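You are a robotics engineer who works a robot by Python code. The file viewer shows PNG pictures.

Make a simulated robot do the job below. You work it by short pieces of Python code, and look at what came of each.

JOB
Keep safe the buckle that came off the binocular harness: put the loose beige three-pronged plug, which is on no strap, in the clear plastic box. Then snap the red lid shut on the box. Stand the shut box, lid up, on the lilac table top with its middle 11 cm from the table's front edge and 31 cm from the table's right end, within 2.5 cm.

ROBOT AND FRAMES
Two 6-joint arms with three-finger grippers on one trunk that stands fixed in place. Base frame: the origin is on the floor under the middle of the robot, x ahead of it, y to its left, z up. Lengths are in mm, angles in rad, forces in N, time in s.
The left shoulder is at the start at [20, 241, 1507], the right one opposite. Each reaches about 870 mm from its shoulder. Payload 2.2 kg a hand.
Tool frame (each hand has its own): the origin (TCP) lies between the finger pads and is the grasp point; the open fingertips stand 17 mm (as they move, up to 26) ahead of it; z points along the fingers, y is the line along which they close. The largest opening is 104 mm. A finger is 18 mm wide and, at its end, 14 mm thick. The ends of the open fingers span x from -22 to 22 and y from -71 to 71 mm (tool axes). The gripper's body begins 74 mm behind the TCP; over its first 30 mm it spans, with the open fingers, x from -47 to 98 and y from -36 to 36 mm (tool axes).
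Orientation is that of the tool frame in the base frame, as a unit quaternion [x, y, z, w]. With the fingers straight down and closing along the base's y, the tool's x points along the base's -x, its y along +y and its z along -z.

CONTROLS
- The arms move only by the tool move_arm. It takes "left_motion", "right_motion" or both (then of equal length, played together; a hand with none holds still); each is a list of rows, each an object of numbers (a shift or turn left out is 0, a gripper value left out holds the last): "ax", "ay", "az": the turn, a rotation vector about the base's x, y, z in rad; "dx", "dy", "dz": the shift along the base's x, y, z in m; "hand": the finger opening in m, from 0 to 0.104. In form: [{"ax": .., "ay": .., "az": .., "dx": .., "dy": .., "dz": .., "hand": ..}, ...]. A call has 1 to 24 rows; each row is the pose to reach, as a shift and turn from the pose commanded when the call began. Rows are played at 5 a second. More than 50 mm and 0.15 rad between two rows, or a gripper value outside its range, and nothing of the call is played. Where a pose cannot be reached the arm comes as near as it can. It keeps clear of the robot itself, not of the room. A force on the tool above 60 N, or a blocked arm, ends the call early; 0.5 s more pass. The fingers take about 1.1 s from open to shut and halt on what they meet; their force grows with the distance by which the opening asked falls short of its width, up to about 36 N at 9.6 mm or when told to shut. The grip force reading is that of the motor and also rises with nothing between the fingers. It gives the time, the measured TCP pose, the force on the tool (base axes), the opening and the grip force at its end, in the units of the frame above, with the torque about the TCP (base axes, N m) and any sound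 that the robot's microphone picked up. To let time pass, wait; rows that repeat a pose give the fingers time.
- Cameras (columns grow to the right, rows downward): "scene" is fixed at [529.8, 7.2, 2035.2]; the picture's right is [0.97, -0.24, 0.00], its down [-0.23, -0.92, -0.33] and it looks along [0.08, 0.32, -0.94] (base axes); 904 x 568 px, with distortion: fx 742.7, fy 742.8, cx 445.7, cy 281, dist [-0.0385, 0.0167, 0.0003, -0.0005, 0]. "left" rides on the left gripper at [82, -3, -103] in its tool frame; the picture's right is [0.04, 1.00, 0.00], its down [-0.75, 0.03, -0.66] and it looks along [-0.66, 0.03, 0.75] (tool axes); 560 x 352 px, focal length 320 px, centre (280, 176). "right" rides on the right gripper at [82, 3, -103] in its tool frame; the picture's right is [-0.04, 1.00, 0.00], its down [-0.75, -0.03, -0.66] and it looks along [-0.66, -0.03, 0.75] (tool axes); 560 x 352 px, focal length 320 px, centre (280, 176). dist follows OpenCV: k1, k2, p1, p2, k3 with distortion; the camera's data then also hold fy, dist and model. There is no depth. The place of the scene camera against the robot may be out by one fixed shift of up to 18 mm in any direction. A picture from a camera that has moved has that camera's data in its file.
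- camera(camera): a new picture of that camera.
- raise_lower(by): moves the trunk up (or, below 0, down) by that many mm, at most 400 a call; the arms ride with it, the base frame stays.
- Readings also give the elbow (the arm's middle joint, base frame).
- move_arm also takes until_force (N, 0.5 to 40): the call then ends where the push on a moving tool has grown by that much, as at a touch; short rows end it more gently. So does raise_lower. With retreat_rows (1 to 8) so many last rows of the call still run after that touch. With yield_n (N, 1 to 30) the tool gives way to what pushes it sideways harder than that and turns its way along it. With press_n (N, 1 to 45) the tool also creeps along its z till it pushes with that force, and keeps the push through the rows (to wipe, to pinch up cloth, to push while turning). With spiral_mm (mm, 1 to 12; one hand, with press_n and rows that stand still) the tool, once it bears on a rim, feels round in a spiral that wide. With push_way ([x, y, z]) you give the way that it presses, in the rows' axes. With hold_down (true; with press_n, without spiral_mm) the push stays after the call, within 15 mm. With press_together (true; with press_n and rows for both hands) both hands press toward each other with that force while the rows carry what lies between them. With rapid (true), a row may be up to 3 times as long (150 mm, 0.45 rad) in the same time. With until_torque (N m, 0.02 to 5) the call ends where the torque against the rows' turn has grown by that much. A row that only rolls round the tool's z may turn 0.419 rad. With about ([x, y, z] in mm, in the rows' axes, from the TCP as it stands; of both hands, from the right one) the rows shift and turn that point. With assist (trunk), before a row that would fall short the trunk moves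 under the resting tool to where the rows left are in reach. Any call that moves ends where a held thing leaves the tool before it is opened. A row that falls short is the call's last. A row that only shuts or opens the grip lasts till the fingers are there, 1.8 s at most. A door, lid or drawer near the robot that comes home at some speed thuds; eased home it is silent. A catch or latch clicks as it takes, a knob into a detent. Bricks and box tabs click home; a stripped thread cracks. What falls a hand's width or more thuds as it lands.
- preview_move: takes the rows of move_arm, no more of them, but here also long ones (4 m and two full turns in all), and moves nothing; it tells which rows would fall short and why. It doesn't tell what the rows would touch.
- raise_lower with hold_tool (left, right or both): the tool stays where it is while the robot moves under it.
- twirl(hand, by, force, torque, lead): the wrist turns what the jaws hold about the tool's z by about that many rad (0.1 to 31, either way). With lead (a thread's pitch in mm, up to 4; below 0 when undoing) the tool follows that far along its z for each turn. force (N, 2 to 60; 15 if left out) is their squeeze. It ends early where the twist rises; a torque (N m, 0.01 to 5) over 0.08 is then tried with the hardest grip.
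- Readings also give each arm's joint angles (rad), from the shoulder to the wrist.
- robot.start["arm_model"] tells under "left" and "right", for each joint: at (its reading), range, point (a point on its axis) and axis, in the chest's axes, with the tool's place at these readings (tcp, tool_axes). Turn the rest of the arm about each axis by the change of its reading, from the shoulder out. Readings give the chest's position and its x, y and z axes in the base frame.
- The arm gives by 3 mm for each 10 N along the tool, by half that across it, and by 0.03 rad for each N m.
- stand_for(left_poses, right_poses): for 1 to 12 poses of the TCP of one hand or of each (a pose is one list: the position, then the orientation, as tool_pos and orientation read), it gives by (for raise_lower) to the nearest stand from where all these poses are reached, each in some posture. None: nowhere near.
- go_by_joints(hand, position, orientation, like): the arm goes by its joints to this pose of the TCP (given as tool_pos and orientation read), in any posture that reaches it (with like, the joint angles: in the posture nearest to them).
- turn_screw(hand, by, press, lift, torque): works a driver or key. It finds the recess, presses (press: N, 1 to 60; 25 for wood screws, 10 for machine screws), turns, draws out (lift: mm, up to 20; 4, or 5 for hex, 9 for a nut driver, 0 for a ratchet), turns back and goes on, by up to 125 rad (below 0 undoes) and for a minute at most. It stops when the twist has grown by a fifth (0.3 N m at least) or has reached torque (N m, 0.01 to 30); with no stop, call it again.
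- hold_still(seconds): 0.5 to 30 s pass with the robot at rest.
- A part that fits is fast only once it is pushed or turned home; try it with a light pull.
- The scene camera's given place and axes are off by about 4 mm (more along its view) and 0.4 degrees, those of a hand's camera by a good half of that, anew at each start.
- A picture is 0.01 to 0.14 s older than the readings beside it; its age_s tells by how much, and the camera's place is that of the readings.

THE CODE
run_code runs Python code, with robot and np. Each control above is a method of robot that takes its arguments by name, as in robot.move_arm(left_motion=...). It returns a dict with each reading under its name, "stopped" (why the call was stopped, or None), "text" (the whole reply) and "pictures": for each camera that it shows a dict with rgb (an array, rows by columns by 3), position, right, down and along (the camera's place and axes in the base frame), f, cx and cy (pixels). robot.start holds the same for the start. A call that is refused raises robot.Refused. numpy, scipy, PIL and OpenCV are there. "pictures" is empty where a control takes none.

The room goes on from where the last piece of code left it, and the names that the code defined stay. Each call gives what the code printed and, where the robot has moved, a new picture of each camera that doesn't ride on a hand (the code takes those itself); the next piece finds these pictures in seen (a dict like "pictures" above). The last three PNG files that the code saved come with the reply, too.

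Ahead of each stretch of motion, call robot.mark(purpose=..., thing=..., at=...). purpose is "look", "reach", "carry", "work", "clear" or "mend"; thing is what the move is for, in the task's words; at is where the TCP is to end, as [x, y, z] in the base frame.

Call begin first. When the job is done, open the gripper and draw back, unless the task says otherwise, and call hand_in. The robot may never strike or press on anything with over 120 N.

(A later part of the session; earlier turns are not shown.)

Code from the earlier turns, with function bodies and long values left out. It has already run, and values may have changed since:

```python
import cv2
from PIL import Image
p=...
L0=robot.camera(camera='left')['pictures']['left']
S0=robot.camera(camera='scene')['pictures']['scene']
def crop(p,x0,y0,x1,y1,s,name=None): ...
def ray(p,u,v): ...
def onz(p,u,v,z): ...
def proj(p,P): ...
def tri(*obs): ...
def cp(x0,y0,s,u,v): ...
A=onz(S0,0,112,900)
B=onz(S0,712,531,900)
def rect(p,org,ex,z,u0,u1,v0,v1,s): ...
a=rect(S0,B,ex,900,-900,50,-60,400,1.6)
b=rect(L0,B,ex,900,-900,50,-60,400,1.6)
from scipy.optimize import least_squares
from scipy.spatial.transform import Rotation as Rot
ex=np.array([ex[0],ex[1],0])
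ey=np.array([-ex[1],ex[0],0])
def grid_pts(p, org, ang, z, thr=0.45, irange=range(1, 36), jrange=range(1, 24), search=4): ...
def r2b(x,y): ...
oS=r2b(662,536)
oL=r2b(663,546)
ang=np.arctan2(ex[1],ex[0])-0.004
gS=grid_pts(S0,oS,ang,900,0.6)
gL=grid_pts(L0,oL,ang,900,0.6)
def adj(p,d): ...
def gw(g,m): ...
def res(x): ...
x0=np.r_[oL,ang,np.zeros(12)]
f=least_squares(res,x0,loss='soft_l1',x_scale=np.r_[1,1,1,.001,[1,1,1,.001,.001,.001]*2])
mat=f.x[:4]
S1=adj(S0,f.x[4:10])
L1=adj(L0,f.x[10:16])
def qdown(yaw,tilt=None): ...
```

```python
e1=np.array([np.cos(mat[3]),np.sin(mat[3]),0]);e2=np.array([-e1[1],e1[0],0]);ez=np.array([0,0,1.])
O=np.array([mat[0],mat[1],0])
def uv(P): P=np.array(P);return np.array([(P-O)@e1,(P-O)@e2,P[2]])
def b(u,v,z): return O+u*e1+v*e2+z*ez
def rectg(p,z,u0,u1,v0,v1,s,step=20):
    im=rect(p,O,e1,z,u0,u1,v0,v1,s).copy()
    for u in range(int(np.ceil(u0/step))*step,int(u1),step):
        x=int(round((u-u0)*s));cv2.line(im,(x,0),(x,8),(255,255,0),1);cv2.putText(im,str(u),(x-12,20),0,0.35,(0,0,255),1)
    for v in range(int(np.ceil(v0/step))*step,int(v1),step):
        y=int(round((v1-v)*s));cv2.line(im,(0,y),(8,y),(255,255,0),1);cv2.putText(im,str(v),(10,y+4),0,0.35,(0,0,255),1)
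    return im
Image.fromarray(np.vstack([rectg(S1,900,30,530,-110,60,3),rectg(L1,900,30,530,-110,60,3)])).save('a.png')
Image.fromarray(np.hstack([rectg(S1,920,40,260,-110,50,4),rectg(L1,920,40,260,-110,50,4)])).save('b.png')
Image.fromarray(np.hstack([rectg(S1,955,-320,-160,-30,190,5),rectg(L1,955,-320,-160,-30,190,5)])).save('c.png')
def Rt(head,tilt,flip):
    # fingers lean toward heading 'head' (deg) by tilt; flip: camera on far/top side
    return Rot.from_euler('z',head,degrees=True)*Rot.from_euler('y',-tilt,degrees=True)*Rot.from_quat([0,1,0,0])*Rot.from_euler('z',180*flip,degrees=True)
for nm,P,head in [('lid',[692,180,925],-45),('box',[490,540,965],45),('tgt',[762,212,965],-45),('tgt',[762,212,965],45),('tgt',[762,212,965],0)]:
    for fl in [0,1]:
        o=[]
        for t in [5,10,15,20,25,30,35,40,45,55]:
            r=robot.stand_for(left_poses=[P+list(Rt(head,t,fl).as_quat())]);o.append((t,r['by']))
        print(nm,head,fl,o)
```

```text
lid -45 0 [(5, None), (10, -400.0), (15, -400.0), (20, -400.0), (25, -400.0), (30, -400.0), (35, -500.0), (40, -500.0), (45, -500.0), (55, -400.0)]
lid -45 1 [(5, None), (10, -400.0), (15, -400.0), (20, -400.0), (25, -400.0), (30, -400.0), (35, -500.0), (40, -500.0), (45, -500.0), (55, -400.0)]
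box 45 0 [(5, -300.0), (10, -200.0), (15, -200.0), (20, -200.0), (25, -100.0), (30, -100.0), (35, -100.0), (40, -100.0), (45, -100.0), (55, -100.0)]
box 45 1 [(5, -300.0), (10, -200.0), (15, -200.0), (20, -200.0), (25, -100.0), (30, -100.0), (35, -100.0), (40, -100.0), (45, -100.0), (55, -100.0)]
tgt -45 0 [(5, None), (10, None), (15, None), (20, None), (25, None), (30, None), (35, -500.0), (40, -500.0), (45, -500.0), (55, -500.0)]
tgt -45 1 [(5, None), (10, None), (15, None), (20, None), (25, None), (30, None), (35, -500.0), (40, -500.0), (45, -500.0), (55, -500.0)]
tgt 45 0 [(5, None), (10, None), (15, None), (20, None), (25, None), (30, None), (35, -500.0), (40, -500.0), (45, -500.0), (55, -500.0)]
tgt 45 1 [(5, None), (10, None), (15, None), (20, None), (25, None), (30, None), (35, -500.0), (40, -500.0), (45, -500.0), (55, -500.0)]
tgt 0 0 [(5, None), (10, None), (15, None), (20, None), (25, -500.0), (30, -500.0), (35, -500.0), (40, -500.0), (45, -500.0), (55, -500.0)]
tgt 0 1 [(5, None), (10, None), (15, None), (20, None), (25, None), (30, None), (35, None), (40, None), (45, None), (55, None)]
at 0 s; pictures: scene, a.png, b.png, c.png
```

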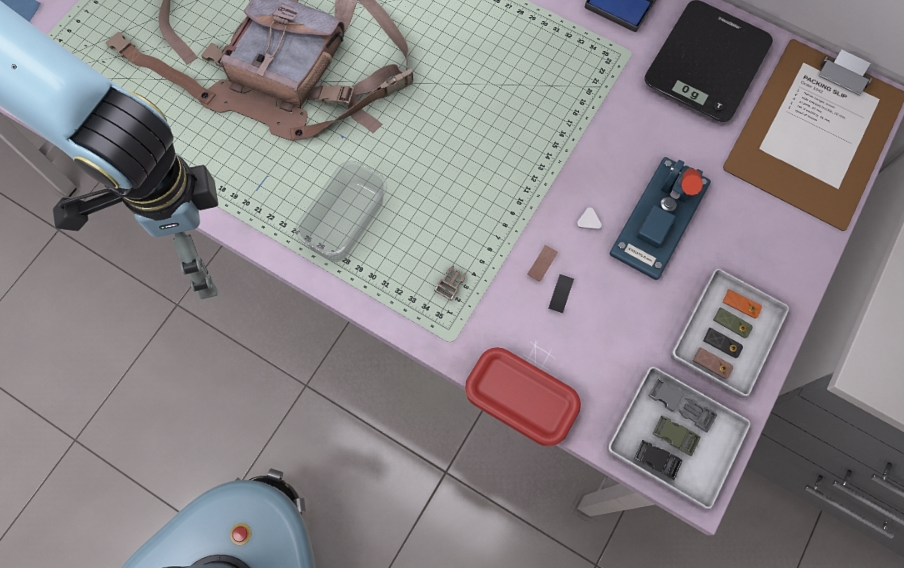

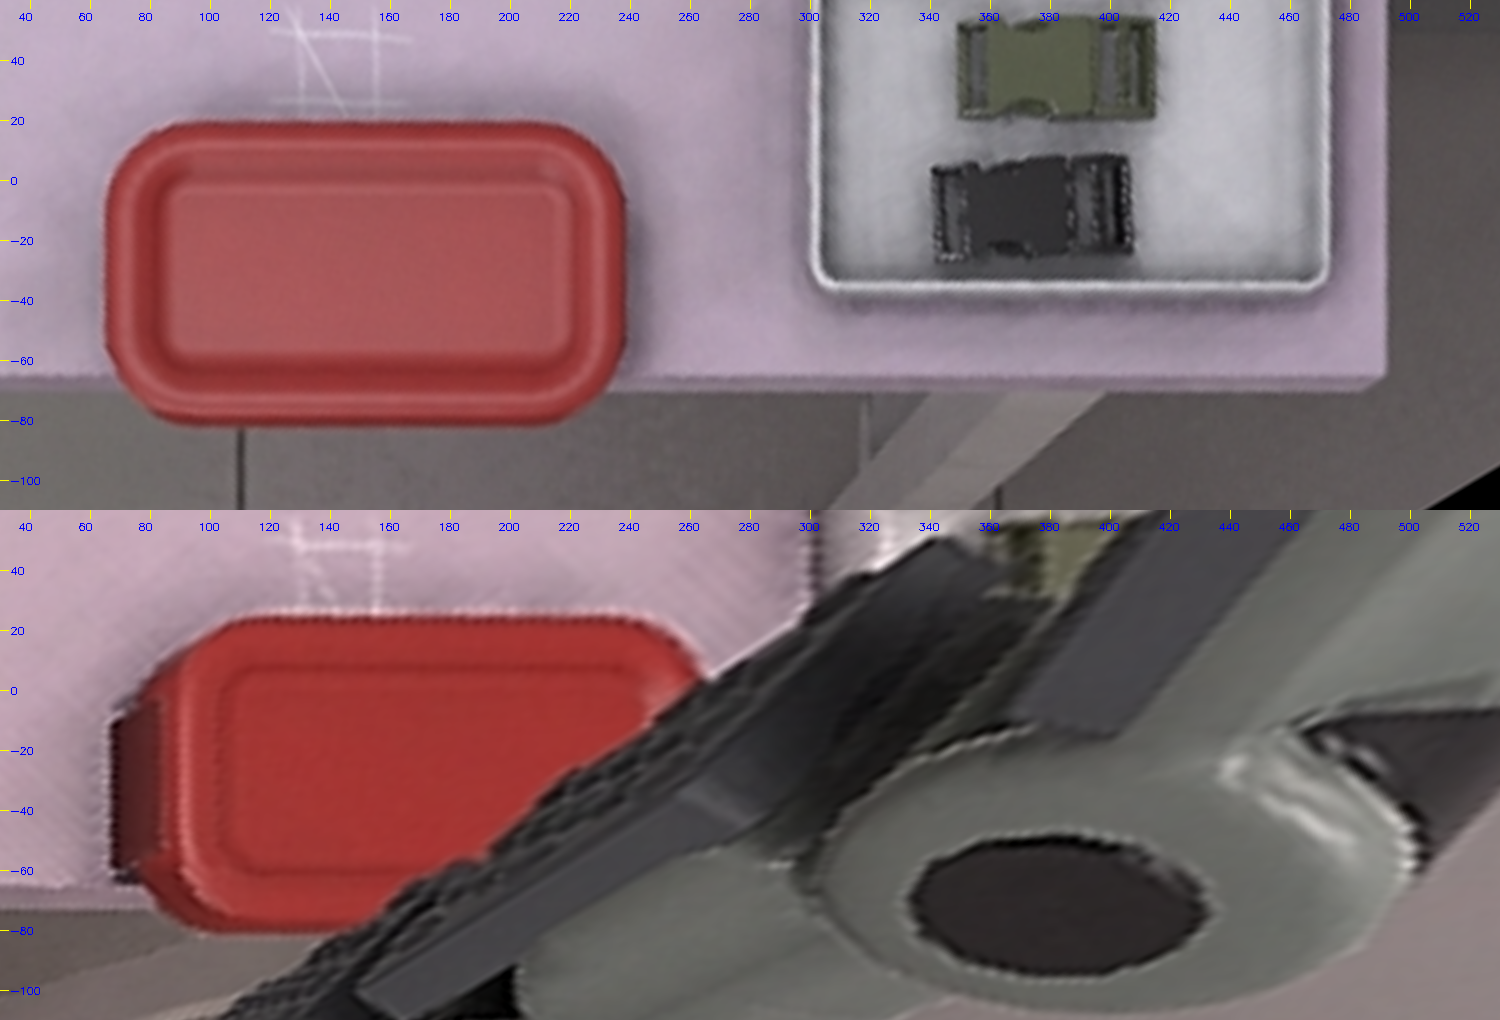

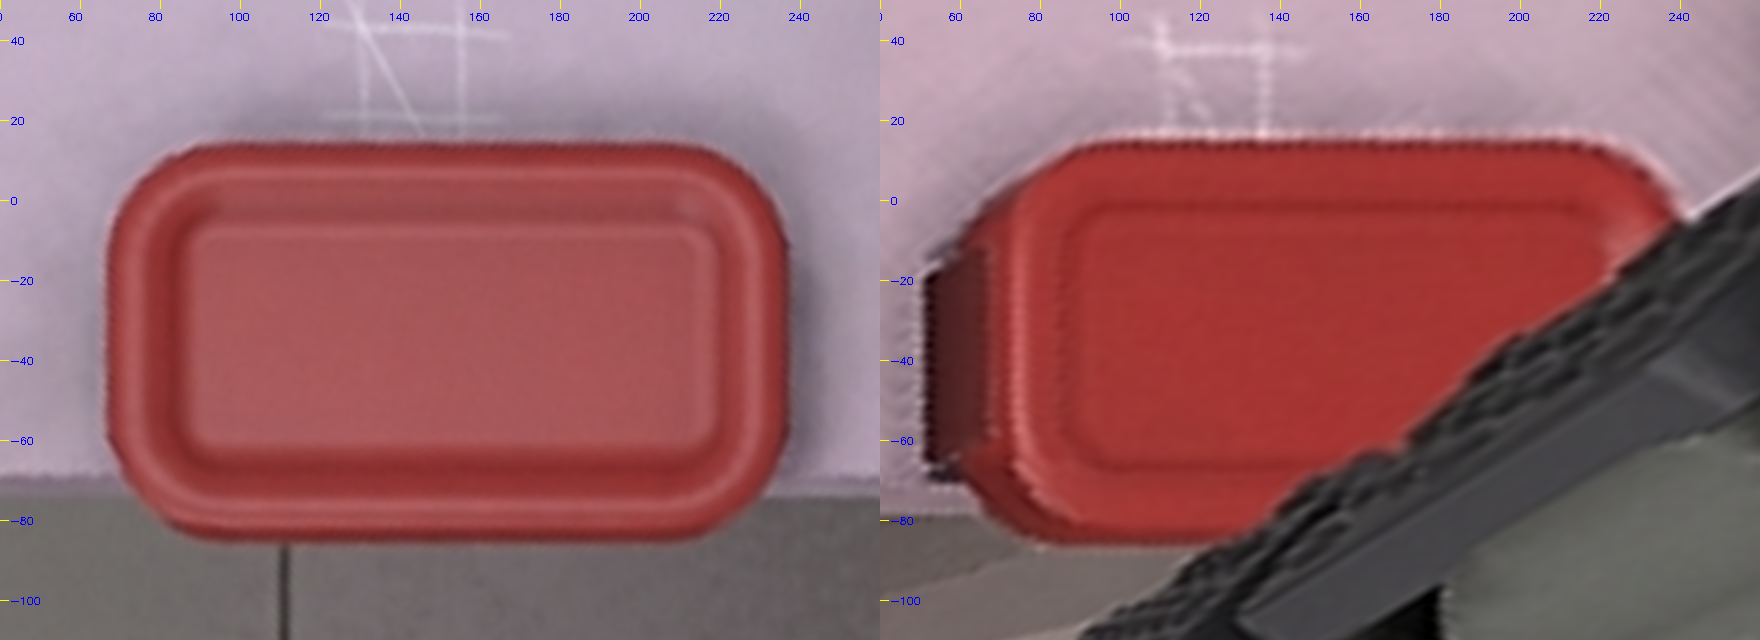

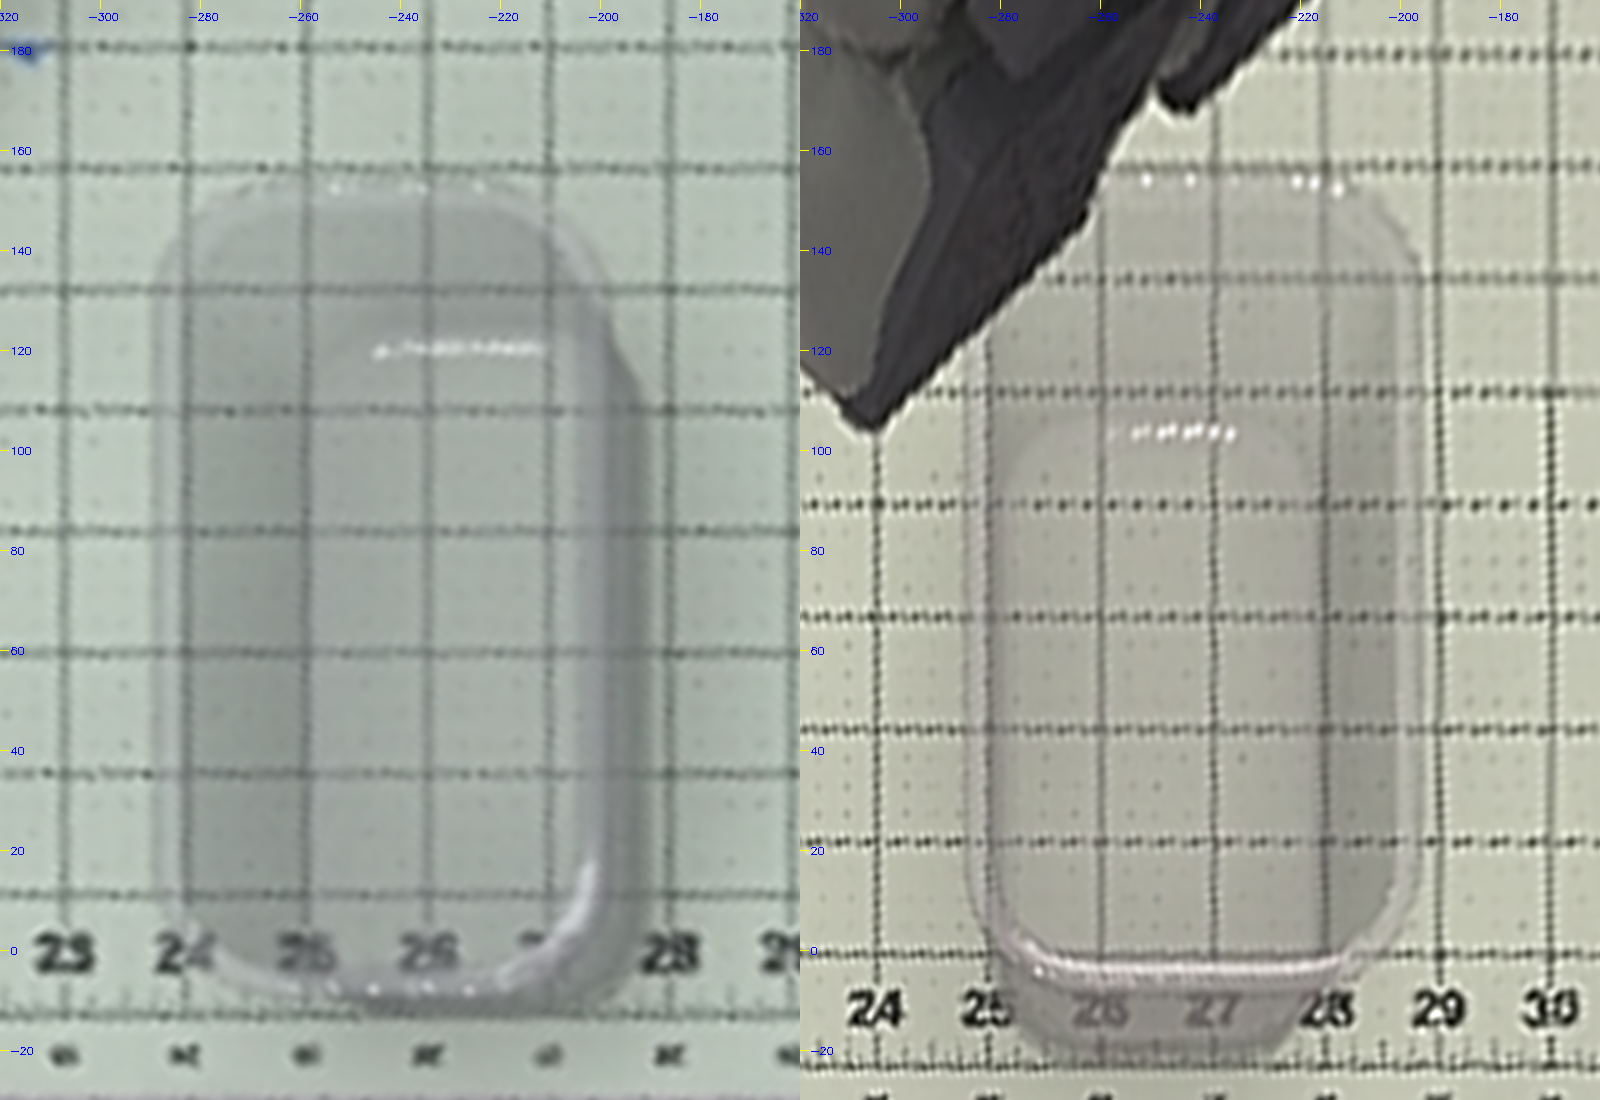

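```python
AM=robot.start['arm_model']['left']
at=np.array(AM['at']);rng=np.array(AM['range']);pts=np.array(AM['point']);axs=np.array(AM['axis'])
TA=np.array(AM['tool_axes']).T
def fk(q,full=False):
    R=np.eye(3);t=np.zeros(3);J=[]
    for i in range(7):
        J.append(R@pts[i]+t)
        if i==2: continue
        a=axs[i]/np.linalg.norm(axs[i]);Ri=Rot.from_rotvec(a*(q[i]-at[i])).as_matrix()
        t=t+R@(pts[i]-Ri@pts[i]);R=R@Ri
    P=R@np.array(AM['tcp'])+t
    return (P,R@TA,np.array(J)) if full else (P,R@TA)
idx=[0,1,3,4,5,6]
def ik(P,R,chest,q0,CR=np.eye(3)):
    Pc=CR.T@(np.array(P)-chest);Rc=CR.T@R.as_matrix()
    def r(x):
        q=np.zeros(7);q[idx]=x;p,m=fk(q)
        return np.r_[p-Pc,200*Rot.from_matrix(m@Rc.T).as_rotvec()]
    f=least_squares(r,np.array(q0)[idx],method='lm',max_nfev=400)
    q=np.zeros(7);q[idx]=(f.x+np.pi)%(2*np.pi)-np.pi
    return q,np.linalg.norm(f.fun)
rs=np.random.RandomState(0)
def allik(P,R,chest,n=14):
    sol=[]
    for k in range(n):
        q,e=ik(P,R,chest,rs.uniform(rng[:,0],rng[:,1]))
        if e<0.5 and q[3]>0 and -0.7<q[1]<2.8 and not any(np.abs(q-s).max()<0.02 for s in sol): sol.append(q)
    return sol
def marg(q): return np.min(np.minimum(q-rng[:,0],rng[:,1]-q)[idx])
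for dz in [-300,-400]:
    ch=np.array([0.2,1.4,1507.4+dz])
    for nm,P,h,t in [('plug',b(-37,68,930),-45,0),('drop',b(-242,72,935),-45,0),('lid',b(152,-35,927),-45,28),('onbox',b(-242,72,967),45,28),('tgt',b(182,45,967),0,28)]:
        for q in allik(P,Rt(h,t,0),ch):
            if abs(q[4])<2.9: print(dz,nm,np.round(q,2),round(marg(q),2),np.round(fk(q,True)[2][3]+ch))
print(max(np.linalg.norm(fk([0,0,0,a,0,0,0],True)[2][5]-pts[1]) for a in np.linspace(0.035,.6,30)))
```

```text
-300 plug [ 1.04  0.24  0.    0.85  0.13 -1.91 -0.96] 0.1 [ 323.  326. 1067.]
-300 drop [ 0.65  0.72  0.    1.37  0.64 -2.06 -0.94] -0.05 [ 200.  468. 1020.]
-300 drop [-0.91  2.42  0.    1.37 -0.58  0.83  2.17] 0.14 [ 242.  468. 1343.]
-300 drop [-0.91  2.42  0.    1.37  2.56 -0.83 -0.97] 0.14 [ 242.  468. 1343.]
-300 lid [ 0.92  0.01  0.    1.03 -2.8   1.59  2.42] 0.06 [ 311.  244. 1024.]
-300 lid [ 0.92  0.01  0.    1.03  0.34 -1.59 -0.72] 0.41 [ 311.  244. 1024.]
-300 onbox [ 0.39  0.83  0.    1.82 -2.64  1.82 -2.31] 0.19 [ 136.  495. 1005.]
-300 onbox [ 0.39  0.83  0.    1.82  0.5  -1.82  0.83] 0.19 [ 136.  495. 1004.]
-300 onbox [-0.66  2.31  0.    1.82 -1.75  0.64 -1.51] 0.25 [ 186.  495. 1373.]
-300 tgt [ 1.2  -0.05  0.    0.6  -0.04 -1.31  0.04] 0.35 [ 350.  225. 1112.]
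-400 plug [ 1.2   0.25  0.    0.87  0.1  -2.08 -0.97] -0.07 [ 341.  326. 1014.]
-400 drop [-0.69  2.42  0.    1.38  2.5  -1.04 -0.93] 0.15 [ 206.  470. 1288.]
-400 drop [ 0.85  0.72  0.    1.38 -2.54  2.27  2.19] -0.26 [233. 470. 962.]
-400 drop [ 0.85  0.72  0.    1.38  0.61 -2.27 -0.95] -0.27 [234. 470. 962.]
-400 drop [-0.69  2.42  0.    1.38 -0.64  1.04  2.21] 0.15 [ 206.  470. 1288.]
-400 lid [ 1.06  0.01  0.    1.08 -2.79  1.78  2.49] 0.07 [334. 244. 967.]
-400 lid [ 1.06  0.01  0.    1.08  0.35 -1.78 -0.65] 0.23 [334. 244. 967.]
-400 onbox [-0.4   2.31  0.    1.82 -1.51  0.82 -1.78] 0.26 [ 139.  496. 1308.]
-400 onbox [-0.4   2.31  0.    1.82  1.63 -0.82  1.36] 0.25 [ 139.  496. 1309.]
-400 onbox [ 0.64  0.83  0.    1.82  0.53 -2.05  0.76] -0.05 [182. 496. 940.]
-400 tgt [ 1.35 -0.05  0.    0.61 -0.03 -1.47  0.04] 0.35 [ 361.  225. 1063.]
662.8786234848964
at 0 s; pictures: none, as the robot has not moved
```

```python
def sf(P,R): return robot.stand_for(left_poses=[list(map(float,P))+list(R.as_quat())])['by']
for zw in [1500,1300,1150,1000]:
    o=[]
    for xw in [500,560,600,620,640,660,670,680,700,720]:
        R=Rt(0,45,0);P=np.array([xw,241,zw])+212*R.as_matrix()[:,2]
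        o.append((xw,sf(P,R)))
    print(zw,o)
print(robot.stand_for(left_poses=[[490,540,965]+list(Rt(45,25,0).as_quat())]))
for q in allik([490,540,965],Rt(45,25,0),np.array([0,1.4,1507.])): print(np.round(q,2),marg(q))
```

```text
1500 [(500, 0.0), (560, 0.0), (600, 0.0), (620, 0.0), (640, 0.0), (660, None), (670, None), (680, None), (700, None), (720, None)]
1300 [(500, 0.0), (560, -200.0), (600, -200.0), (620, -200.0), (640, -200.0), (660, None), (670, None), (680, None), (700, None), (720, None)]
1150 [(500, -200.0), (560, -300.0), (600, -400.0), (620, -500.0), (640, -500.0), (660, -500.0), (670, -500.0), (680, -500.0), (700, None), (720, None)]
1000 [(500, -300.0), (560, -400.0), (600, -500.0), (620, -600.0), (640, -600.0), (660, -600.0), (670, -600.0), (680, -600.0), (700, -600.0), (720, -600.0)]
{'stopped': None, 'text': 'by: -100.0', 'by': -100.0, 'pictures': {}}
[ 0.25  0.49  0.    1.16  0.21 -1.1   0.67] 0.8908903561033967
[-1.67  2.65  0.    1.16  0.73 -0.12  2.71] -0.5172125159023715
[ 0.25  0.49  0.    1.16 -2.93  1.1  -2.47] -0.07088285068115097
[-1.67  2.65  0.    1.16 -2.41  0.12 -0.44] -0.5172481608817658
at 0 s; pictures: scene
```

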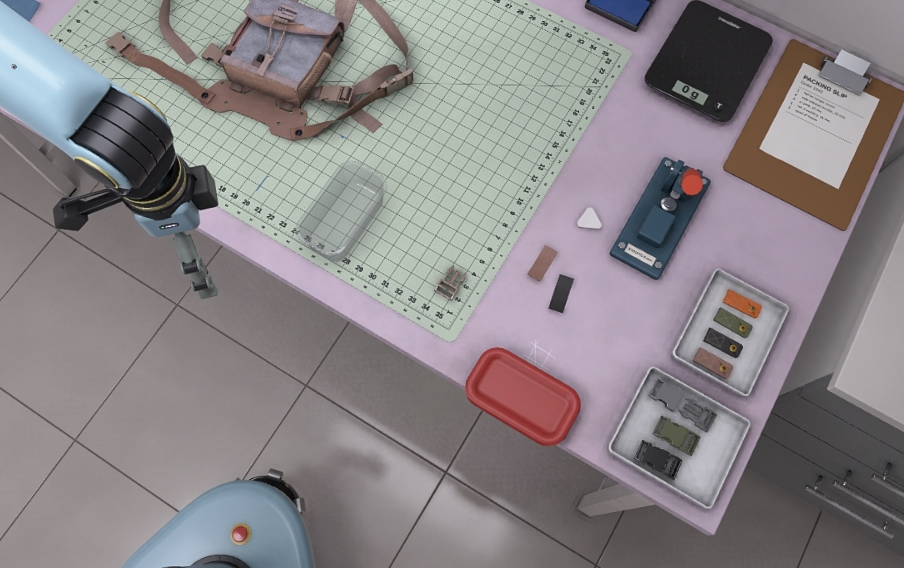

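```python
for xw in [620,650,660,670,678,690]:
    R=Rt(0,45,0);P=np.array([xw,-241,1480])+212*R.as_matrix()[:,2]
    d=(P-np.array(robot.start['right_tool_pos']))/1000
    r=robot.preview_move(right_motion=[dict(dx=d[0],dy=d[1],dz=d[2],ay=-np.pi/4)])
    print(xw,r['text'])
R=Rt(-45,0,0);d=(np.array([626,382,1266])-np.array(robot.start['left_tool_pos']))/1000
print(robot.preview_move(left_motion=[dict(dx=d[0],dy=d[1],dz=d[2],az=-np.pi/4)])['text'])
```

```text
620 every row is in reach
650 every row is in reach
660 every row is in reach
670 every row is in reach
678 every row is in reach
690 right hand would fall short: row 1 (row 1: the arm is stretched; short by 12.0 mm and 0.017 rad; no clear posture reaches the last pose from here; with assist the robot looks for a place from which the rows are in reach)
left hand would fall short: row 1 (row 1: joint 2 at its end (1 is at the shoulder); short by 204.0 mm and 0.541 rad; another posture of the arm reaches the last pose; with assist the robot looks for a place from which the rows are in reach)
at 0 s; pictures: scene
```

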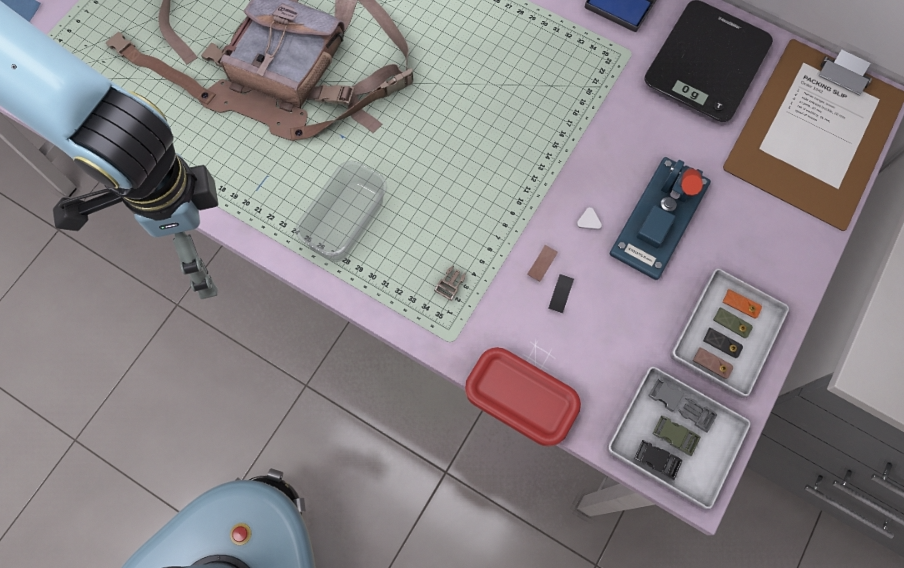

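```python
ch=np.array([0.2,1.4,1507.4])
P=b(-48,68,1285);R=Rt(-45.2,9,0)
q,e=ik(P,R,ch,[1.04,.24,0,.85,.13,-1.91,-.96]);print(P,np.round(q,2),e,marg(q))
views=[]
def snap(r=None):
    r=robot.camera(camera='left');p=r['pictures']['left'];views.append(p);return p
def show(r):
    print({k:r[k] for k in ['stopped','time','left_tool_pos','left_orientation','left_contact_force','left_torque','left_opening','left_finger_force','left_joint angles','chest position'] if k in r})
    for l in r['text'].split('\n'):
        if any(w in l.lower() for w in ['sound','click','thud','short','micro','heard']): print(l)
assert marg(q)>0.03
robot.mark(purpose='reach',thing='beige three-pronged plug',at=[float(P[0]),float(P[1]),1005.])
r=robot.go_by_joints(hand='left',position=list(map(float,P)),orientation=list(R.as_quat()),like=list(map(float,q)));show(r)
p=snap();Image.fromarray(p['rgb']).resize((1120,704),Image.LANCZOS).save('a.png')
if r['stopped'] is None:
    r=robot.raise_lower(by=-280);show(r);print(r['text'])
    p=snap();Image.fromarray(p['rgb']).resize((1680,1056),Image.LANCZOS).save('b.png')
last=r
```

```text
[ 619.08558488  389.5201065  1285.        ] [ 1.02  0.33  0.    1.06  0.34 -2.   -0.91] 3.399154671327201e-13 0.009511185578154224
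Traceback (most recent call last):
  File "code10", line 12, in <module>
    assert marg(q)>0.03
           ^^^^^^^^^^^^
AssertionError
at 0 s; pictures: none, as the robot has not moved
```

```python
def lean(deg,R): return Rot.from_euler('y',-deg,degrees=True)*R
P=b(-44,64,1280);R=lean(10,Rt(-45.2,0,0))
q,e=ik(P,R,ch,[1.04,.24,0,.85,.13,-1.91,-.96]);print(P,np.round(q,2),e,marg(q))
assert marg(q)>0.03
robot.mark(purpose='reach',thing='beige three-pronged plug',at=[float(P[0]),float(P[1]),1000.])
r=robot.go_by_joints(hand='left',position=list(map(float,P)),orientation=list(R.as_quat()),like=list(map(float,q)));show(r)
p=snap();Image.fromarray(p['rgb']).resize((1120,704),Image.LANCZOS).save('a.png')
if r['stopped'] is None:
    r=robot.raise_lower(by=-280);show(r);print(r['text'])
    p=snap();Image.fromarray(p['rgb']).resize((1680,1056),Image.LANCZOS).save('b.png')
last=r
```

```text
[ 619.06664027  383.86328398 1280.        ] [ 0.95  0.29  0.    1.19  0.23 -1.98 -0.91] 3.8703236273337405e-13 0.029904196594106924
Traceback (most recent call last):
  File "code11", line 5, in <module>
    assert marg(q)>0.03
           ^^^^^^^^^^^^
AssertionError
at 0 s; pictures: none, as the robot has not moved
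```

```python
steps=[('hover',b(-40,68,990),lean(0,Rt(-45.2,0,0))),('plug',b(-37,68,930),Rt(-45.2,0,0)),
('mid0',b(-150,70,995),lean(0,Rt(-45.2,0,0))),('mid10',b(-150,70,995),lean(10,Rt(-45.2,0,0))),('mid20',b(-150,70,995),lean(20,Rt(-45.2,0,0))),
('over0',b(-242,72,995),Rt(-45.2,0,0)),('over10',b(-242,72,995),lean(10,Rt(-45.2,0,0))),('drop',b(-242,72,935),Rt(-45.2,0,0)),
('lidhov',b(110,-35,980),Rt(-45.2,28,0)),('lid',b(150,-35,927),Rt(-45.2,28,0)),('lidmid',b(-50,20,1010),Rt(0,28,0)),('lidover',b(-242,72,1010),Rt(44.8,28,0)),('onbox',b(-242,72,967),Rt(44.8,28,0)),('tgt',b(182,45,967),Rt(0,28,0))]
for dz in [-170,-200,-240,-280]:
    c=ch+[0,0,dz];o=[]
    for nm,P,R in steps:
        q,e=ik(P,R,c,[.8,.3,0,1.,.2,-1.8,0]);o.append(f"{nm}:{q[3]:.2f}/{q[5]:.2f}"+('!' if e>.5 else ''))
    print(dz,' '.join(o))
```

```text
-170 hover:0.76/-1.75 plug:0.53/-1.54 mid0:1.15/-1.91 mid10:1.34/-1.79 mid20:1.49/-1.62 over0:1.30/-1.91 over10:1.46/-1.72 drop:1.20/-1.77 lidhov:1.11/-1.51 lid:0.75/-1.27 lidmid:1.62/-1.61 lidover:1.74/-1.62 onbox:1.68/-1.53 tgt:0.18/-0.88!
-200 hover:0.81/-1.82 plug:0.66/-1.65 mid0:1.18/-1.98 mid10:1.37/-1.86 mid20:1.53/-1.69 over0:1.33/-1.97 over10:1.49/-1.78 drop:1.25/-1.84 lidhov:1.16/-1.58 lid:0.85/-1.36 lidmid:1.66/-1.68 lidover:1.78/-1.69 onbox:1.72/-1.59 tgt:0.18/-0.94!
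-240 hover:0.87/-1.91 plug:0.76/-1.76 mid0:1.22/-2.07 mid10:1.41/-1.95 mid20:1.56/-1.78 over0:1.37/-2.06 over10:1.52/-1.86 drop:1.31/-1.93 lidhov:1.21/-1.67 lid:0.95/-1.46 lidmid:1.69/-1.78 lidover:1.81/-1.78 onbox:1.77/-1.68 tgt:0.47/-1.15
-280 hover:0.89/-1.99 plug:0.83/-1.86 mid0:1.23/-2.15 mid10:1.42/-2.03 mid20:1.58/-1.86 over0:1.38/-2.15 over10:1.54/-1.95 drop:1.35/-2.02 lidhov:1.25/-1.75 lid:1.02/-1.56 lidmid:1.71/-1.87 lidover:1.83/-1.87 onbox:1.81/-1.77 tgt:0.57/-1.27
at 0 s; pictures: none, as the robot has not moved
```

```python
P=b(-40,66,1240);R=Rt(-45.2,0,0)
q,e=ik(P,R,ch,[1.04,.24,0,.85,.13,-1.91,-.96]);print(P,np.round(q,2),e,marg(q))
assert marg(q)>0.03
robot.mark(purpose='reach',thing='beige three-pronged plug',at=[float(P[0]),float(P[1]),1000.])
r=robot.go_by_joints(hand='left',position=list(map(float,P)),orientation=list(R.as_quat()),like=list(map(float,q)));show(r)
p=snap();Image.fromarray(p['rgb']).resize((1120,704),Image.LANCZOS).save('a.png')
if r['stopped'] is None:
    r=robot.raise_lower(by=-240);show(r);print(r['text'])
    p=snap();Image.fromarray(p['rgb']).resize((1680,1056),Image.LANCZOS).save('b.png')
last=r
```

```text
[ 623.30452102  382.43486989 1240.        ] [ 1.04  0.25  0.    0.89  0.13 -1.94 -0.96] 2.3881961917732337e-13 0.06673311622654543
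{'stopped': None, 'time': 3.8, 'left_tool_pos': [624.2, 382.5, 1239.6], 'left_orientation': [0.384, 0.923, 0.0, -0.002], 'left_contact_force': [-0.2, -0.5, 0.4], 'left_torque': [0.03, -0.02, 0.03], 'left_opening': 103.9, 'left_finger_force': 0.0, 'left_joint angles': [1.047, 0.251, 0.0, 0.89, 0.131, -1.951, -0.956], 'chest position': [-0.2, 0.1, 1503.4]}
{'stopped': None, 'time': 7.2, 'left_tool_pos': [624.5, 383.3, 1000.4], 'left_orientation': [0.384, 0.924, -0.001, -0.001], 'left_contact_force': [-0.3, -0.9, 0.2], 'left_torque': [0.0, -0.01, 0.01], 'left_opening': 103.9, 'left_finger_force': 0.1, 'left_joint angles': [1.04, 0.26, 0.0, 0.951, 0.148, -1.974, -0.949], 'chest position': [8.5, 0.8, 1268.3]}
time: 7.2
left_tool_pos: [624.5, 383.3, 1000.4]
left_orientation: [0.384, 0.924, -0.001, -0.001]
left_contact_force: [-0.3, -0.9, 0.2]
left_torque: [0.0, -0.01, 0.01]
left_opening: 103.9
left_finger_force: 0.1
left_joint angles: [1.04, 0.26, 0.0, 0.951, 0.148, -1.974, -0.949]
left_elbow: [324.7, 334.1, 1118.1]
right_tool_pos: [514.3, -241.2, 869.4]
right_orientation: [-0.001, 1.0, 0.002, -0.004]
right_contact_force: [0.6, 0.1, -0.8]
right_torque: [-0.02, -0.01, -0.01]
right_opening: 104.0
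right_finger_force: 0.0
right_joint angles: [0.515, 0.002, 0.0, 1.513, 0.003, -2.005, 0.002]
right_elbow: [217.1, -240.4, 977.3]
trunk travel left (down, up): [-459.0, 283.0]
chest position: [8.5, 0.8, 1268.3]
chest axes: [[0.9995, 0.0, -0.0313], [0.0, 1.0, 0.0], [0.0313, 0.0, 0.9995]]
at 7 s; pictures: scene, a.png, b.png
```

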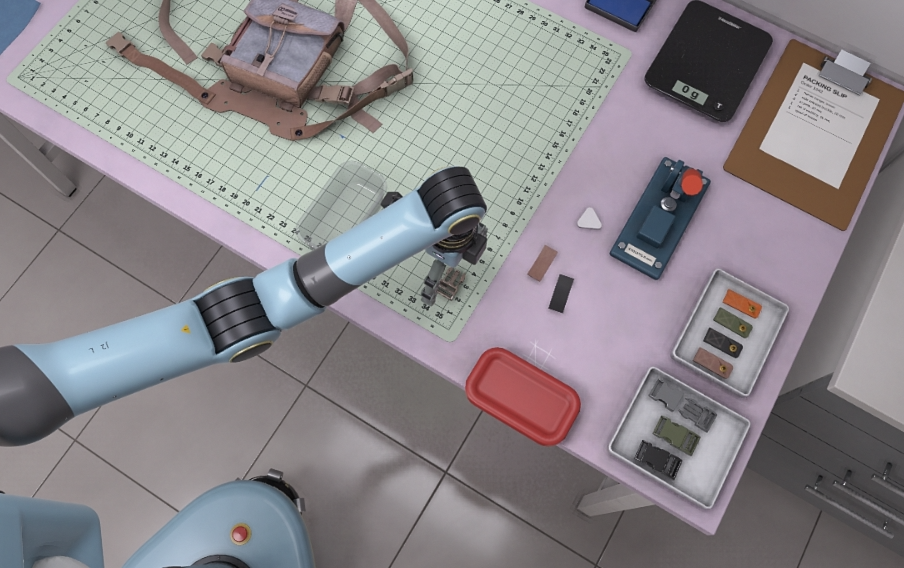

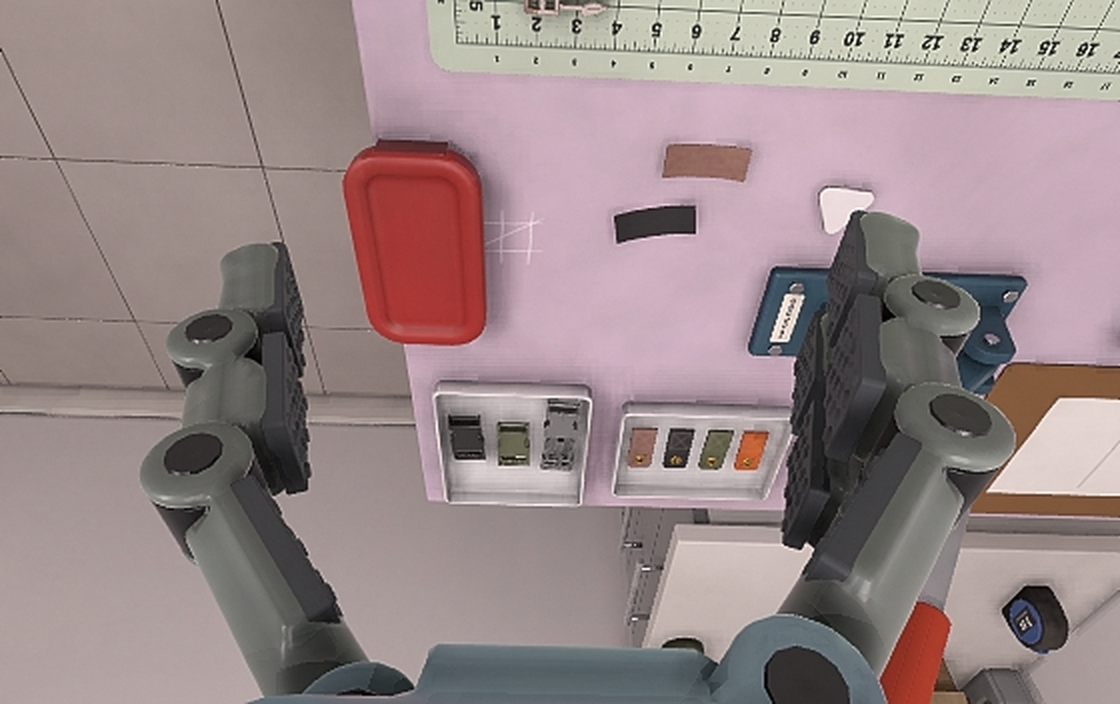

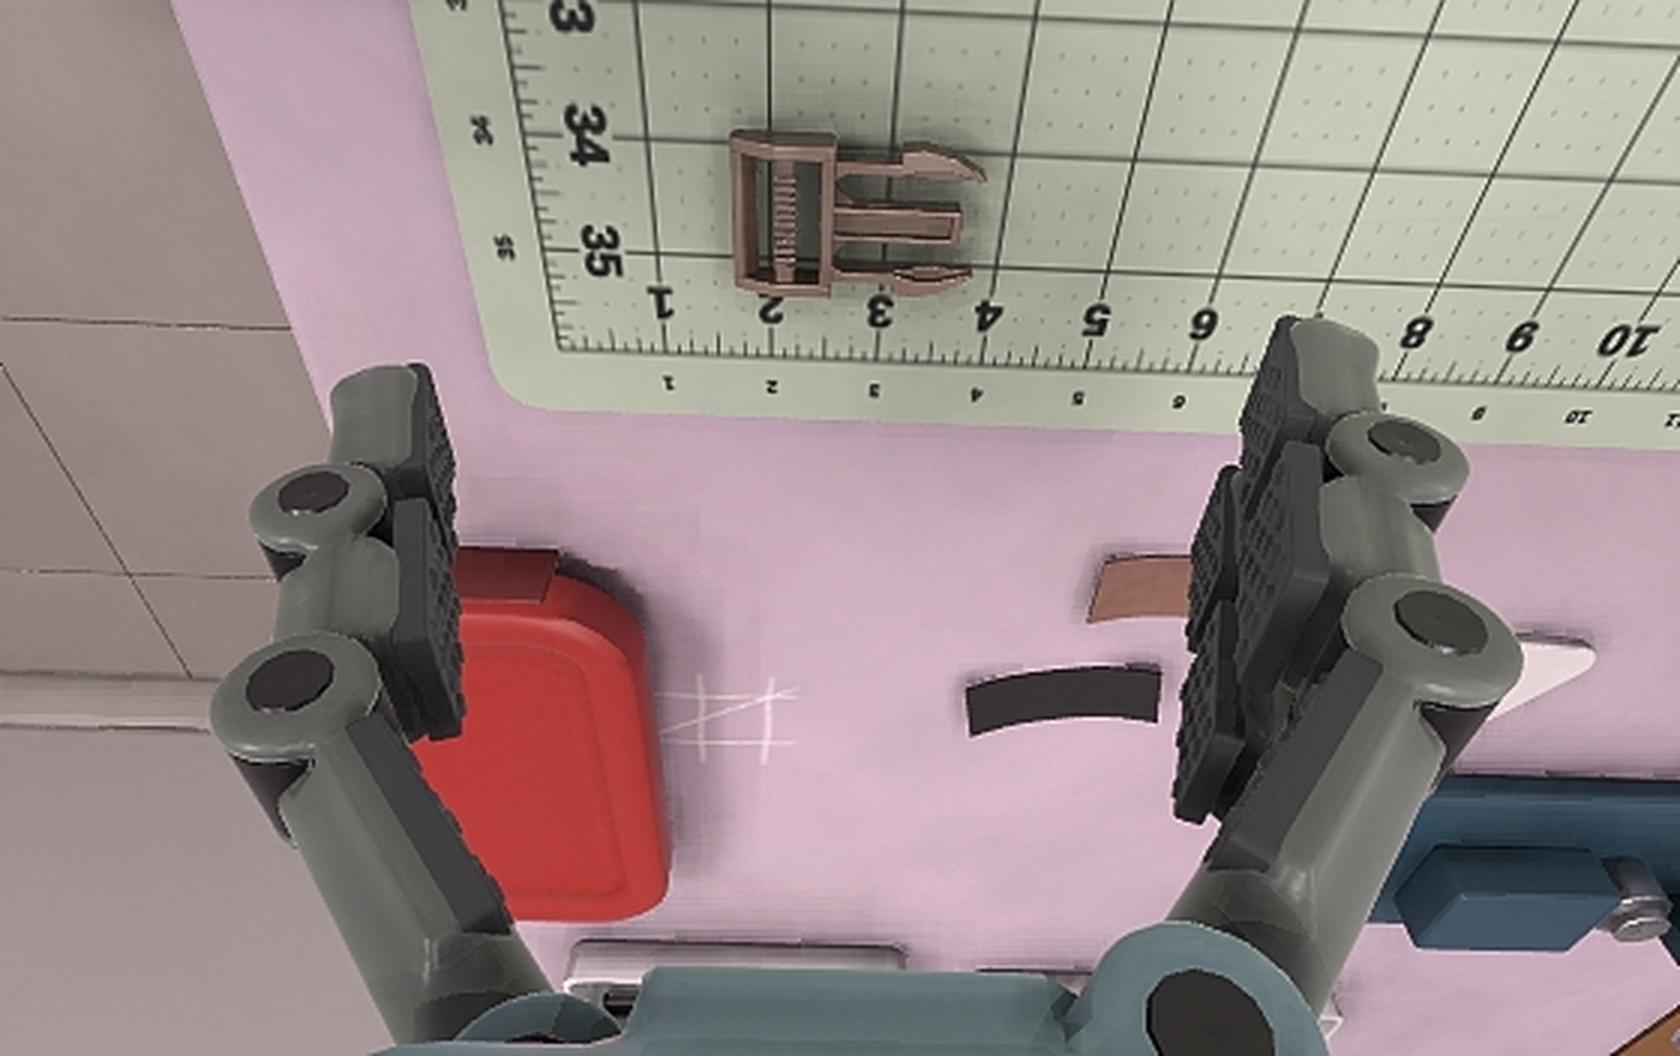

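```python
def he(p,d):
    q=dict(p);M=np.array([p['right'],p['down'],p['along']]).T
    U_,_,Vt=np.linalg.svd(M);M=U_@Vt
    q['position']=np.array(p['position'])+M@d[:3];q['right'],q['down'],q['along']=(M@Rot.from_rotvec(d[3:6]).as_matrix()).T
    return q
HE=np.zeros(6)
cal=[(L0,gL)]
def addcal(p,thr=0.7):
    g=grid_pts(he(p,HE),mat[:2],mat[3],mat[2],thr,search=5);print('grid points',len(g))
    if len(g)>=6: cal.append((p,g))
def calib():
    global HE,mat,S1,CV,e1,e2,O
    n=len(cal)
    def res(x):
        m=x[:4];r=list((proj(adj(S0,x[4:10]),gw(gS,m))-gS[:,2:4]).ravel()/0.3)
        r+=list(x[4:7]/9)+list(x[7:10]/0.005)+list(x[10:13]/1.6)+list(x[13:16]/0.003)
        for k,(p,g) in enumerate(cal):
            d=x[16+6*k:22+6*k]
            r+=list((proj(adj(he(p,x[10:16]),d),gw(g,m))-g[:,2:4]).ravel()/0.25)
            r+=list(d[:3]/0.3)+list(d[3:]/0.001)
        return np.array(r)
    x0=np.r_[mat,np.zeros(6),HE,np.zeros(6*n)]
    f=least_squares(res,x0,loss='soft_l1',f_scale=2,x_scale=np.r_[1,1,1,.001,[1,1,1,.001,.001,.001]*(2+n)])
    mat=f.x[:4];S1=adj(S0,f.x[4:10]);HE=f.x[10:16]
    CV=[adj(he(p,HE),f.x[16+6*k:22+6*k]) for k,(p,g) in enumerate(cal)]
    e1=np.array([np.cos(mat[3]),np.sin(mat[3]),0]);e2=np.array([-e1[1],e1[0],0]);O=np.array([mat[0],mat[1],0])
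    np.set_printoptions(suppress=True,precision=4,linewidth=150)
    print('mat',mat,'HE',HE,'scene',f.x[4:10]);print(f.x[16:].reshape(-1,6))
    print([round(float(np.median(np.abs(proj(CV[k],gw(g,mat))-g[:,2:4]))),2) for k,(p,g) in enumerate(cal)])
    C=np.linalg.inv(f.jac.T@f.jac);print('sd',np.sqrt(np.diag(C))[:4])
addcal(views[0]);addcal(views[1]);calib()
Image.fromarray(np.hstack([rectg(CV[-1],mat[2]+5,-70,0,30,110,8,10),rectg(S1,mat[2]+5,-70,0,30,110,8,10),rectg(CV[0],mat[2]+5,-70,0,30,110,8,10)])).save('a.png')
crop(views[1],230,30,345,110,12,'b.png')
```

```text
grid points 1
grid points 11
mat [602.641  307.3154 901.2863  -0.7898] HE [ 0.6184 -1.2972 -1.097   0.0007 -0.0016 -0.0002] scene [-11.0836  -7.7884   0.271    0.0021  -0.0029  -0.0019]
[[-0.0367 -0.0676 -0.0635 -0.0003  0.0002  0.0005]
 [ 0.0472  0.0758  0.0632  0.     -0.0002 -0.0006]]
[0.07, 0.11]
sd [0.8738 0.725  1.7517 0.0023]
at 7 s; pictures: a.png, b.png
```

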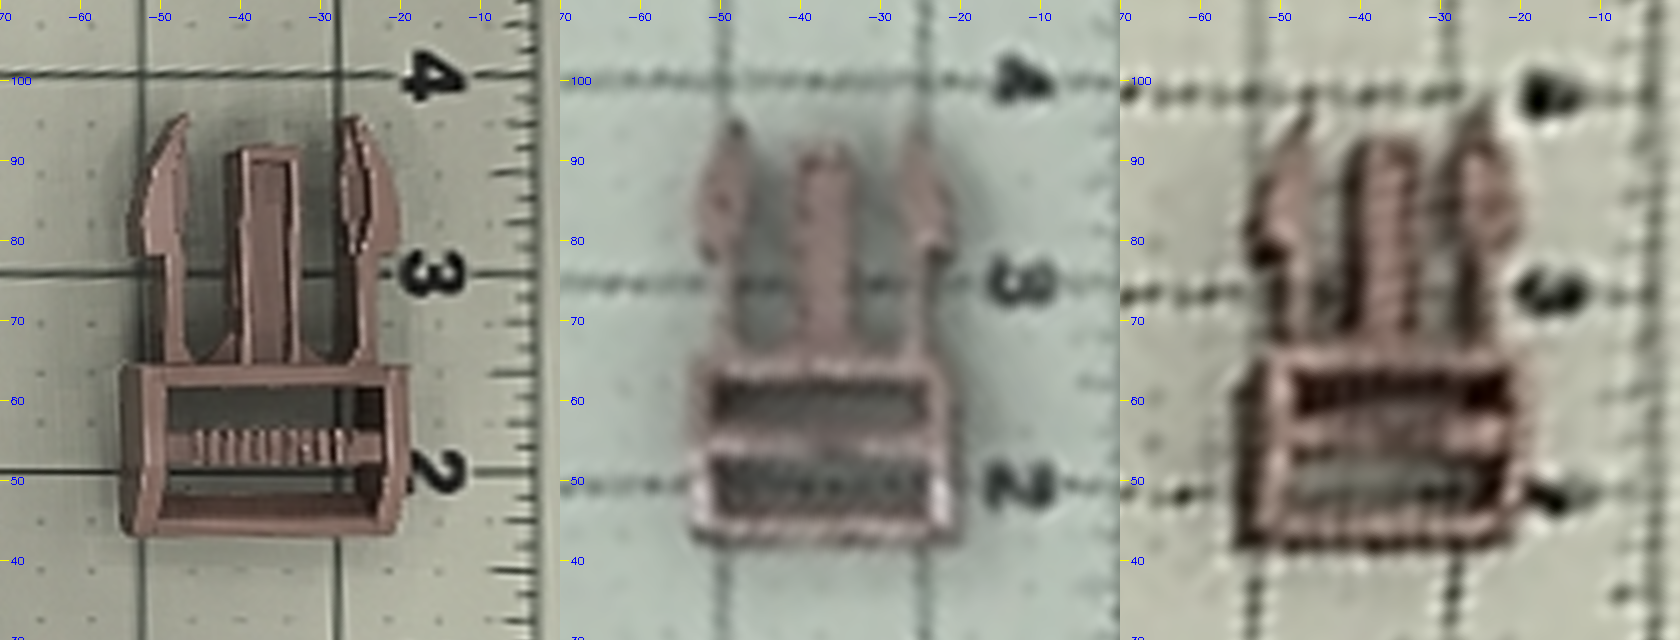

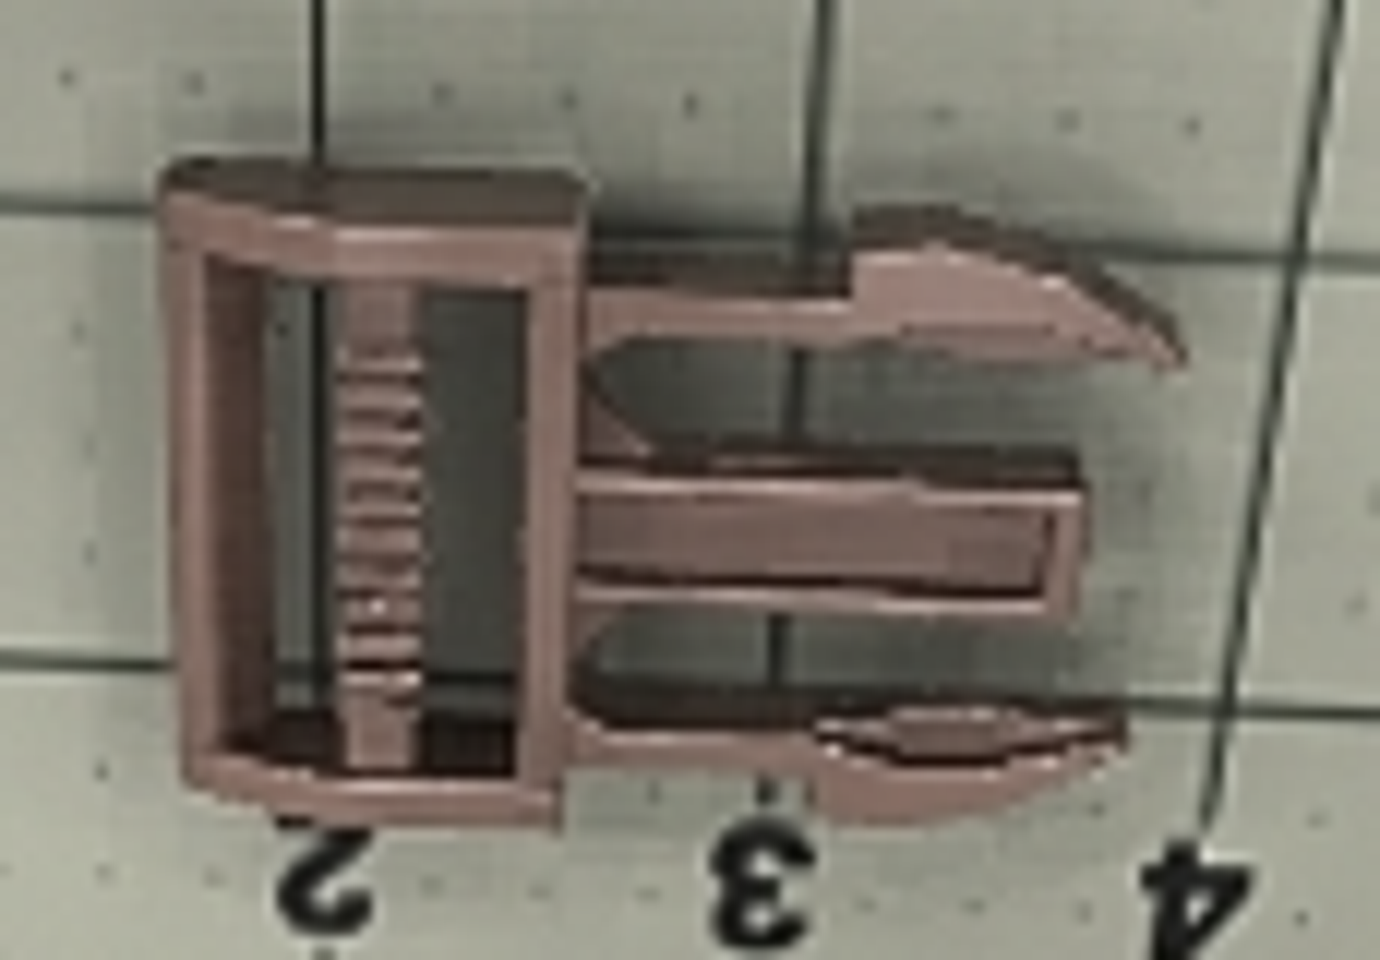

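```python
from scipy.interpolate import PchipInterpolator
from scipy.spatial.transform import RotationSpline,Slerp
def pose(r=None):
    r=r or last
    return np.array(r['left_tool_pos']),Rot.from_quat(r['left_orientation'])
def path(wps,step=35,astep=0.11,hand=None,ease=True,n=None,start=None):
    """wps: list of (P,R). smooth rows from the present pose. hand: list of (fraction, opening mm)"""
    P0,R0=start or pose()
    X=np.array([np.r_[0,0,0,0,0,0]]+[np.r_[np.array(P)-P0,(R*R0.inv()).as_rotvec()] for P,R in wps])
    seg=np.maximum(np.linalg.norm(np.diff(X[:,:3],axis=0),axis=1)/step,np.linalg.norm(np.diff(X[:,3:],axis=0),axis=1)/astep)
    s=np.r_[0,np.cumsum(np.maximum(seg,1e-3))];f=PchipInterpolator(s,X)
    N=n or int(min(24,max(2,np.ceil(s[-1]*(1.3 if ease else 1)))))
    t=np.arange(1,N+1)/N
    if ease:
        a=0.25;v=1/(1-a)
        t=np.where(t<a,v*t*t/(2*a),np.where(t>1-a,1-v*(1-t)**2/(2*a),v*(t-a/2)))
    Y=f(t*s[-1]);rows=[]
    for k,y in enumerate(Y):
        row=dict(dx=y[0]/1000,dy=y[1]/1000,dz=y[2]/1000,ax=y[3],ay=y[4],az=y[5])
        if hand is not None: row['hand']=float(np.interp((k+1)/N,[h[0] for h in hand],[h[1] for h in hand]))/1000
        rows.append({k_:float(v_) for k_,v_ in row.items()})
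    return rows
def mv(rows,**kw):
    global last
    r=robot.move_arm(left_motion=rows,**kw);last=r;show(r);print('uv',np.round(uv(r['left_tool_pos']),1));return r
def big(p,name,s=3): Image.fromarray(p['rgb']).resize((560*s,352*s),Image.LANCZOS).save(name)
H=np.degrees(mat[3])
G=b(-37,69.3,928.0);RG=Rt(H,0,0)
robot.mark(purpose='reach',thing='beige three-pronged plug',at=list(map(float,G)))
rows=path([(b(-37,69.3,960),RG),(b(-37,69.3,938),RG)],step=18,hand=[(0,100),(0.7,68),(1,68)])
print(len(rows),robot.preview_move(left_motion=rows)['text'])
mv(rows)
p=snap();big(p,'a.png')
```

```text
5 every row is in reach
{'stopped': None, 'time': 8.7, 'left_tool_pos': [624.5, 381.3, 938.9], 'left_orientation': [0.384, 0.924, -0.001, -0.001], 'left_contact_force': [0.6, -0.3, -0.7], 'left_torque': [-0.01, -0.01, 0.0], 'left_opening': 67.5, 'left_finger_force': 0.0, 'left_joint angles': [0.974, 0.248, 0.0, 0.878, 0.152, -1.834, -0.949], 'chest position': [8.5, 0.9, 1268.2]}
uv [-37.2  67.6 938.9]
at 9 s; pictures: scene, a.png
```

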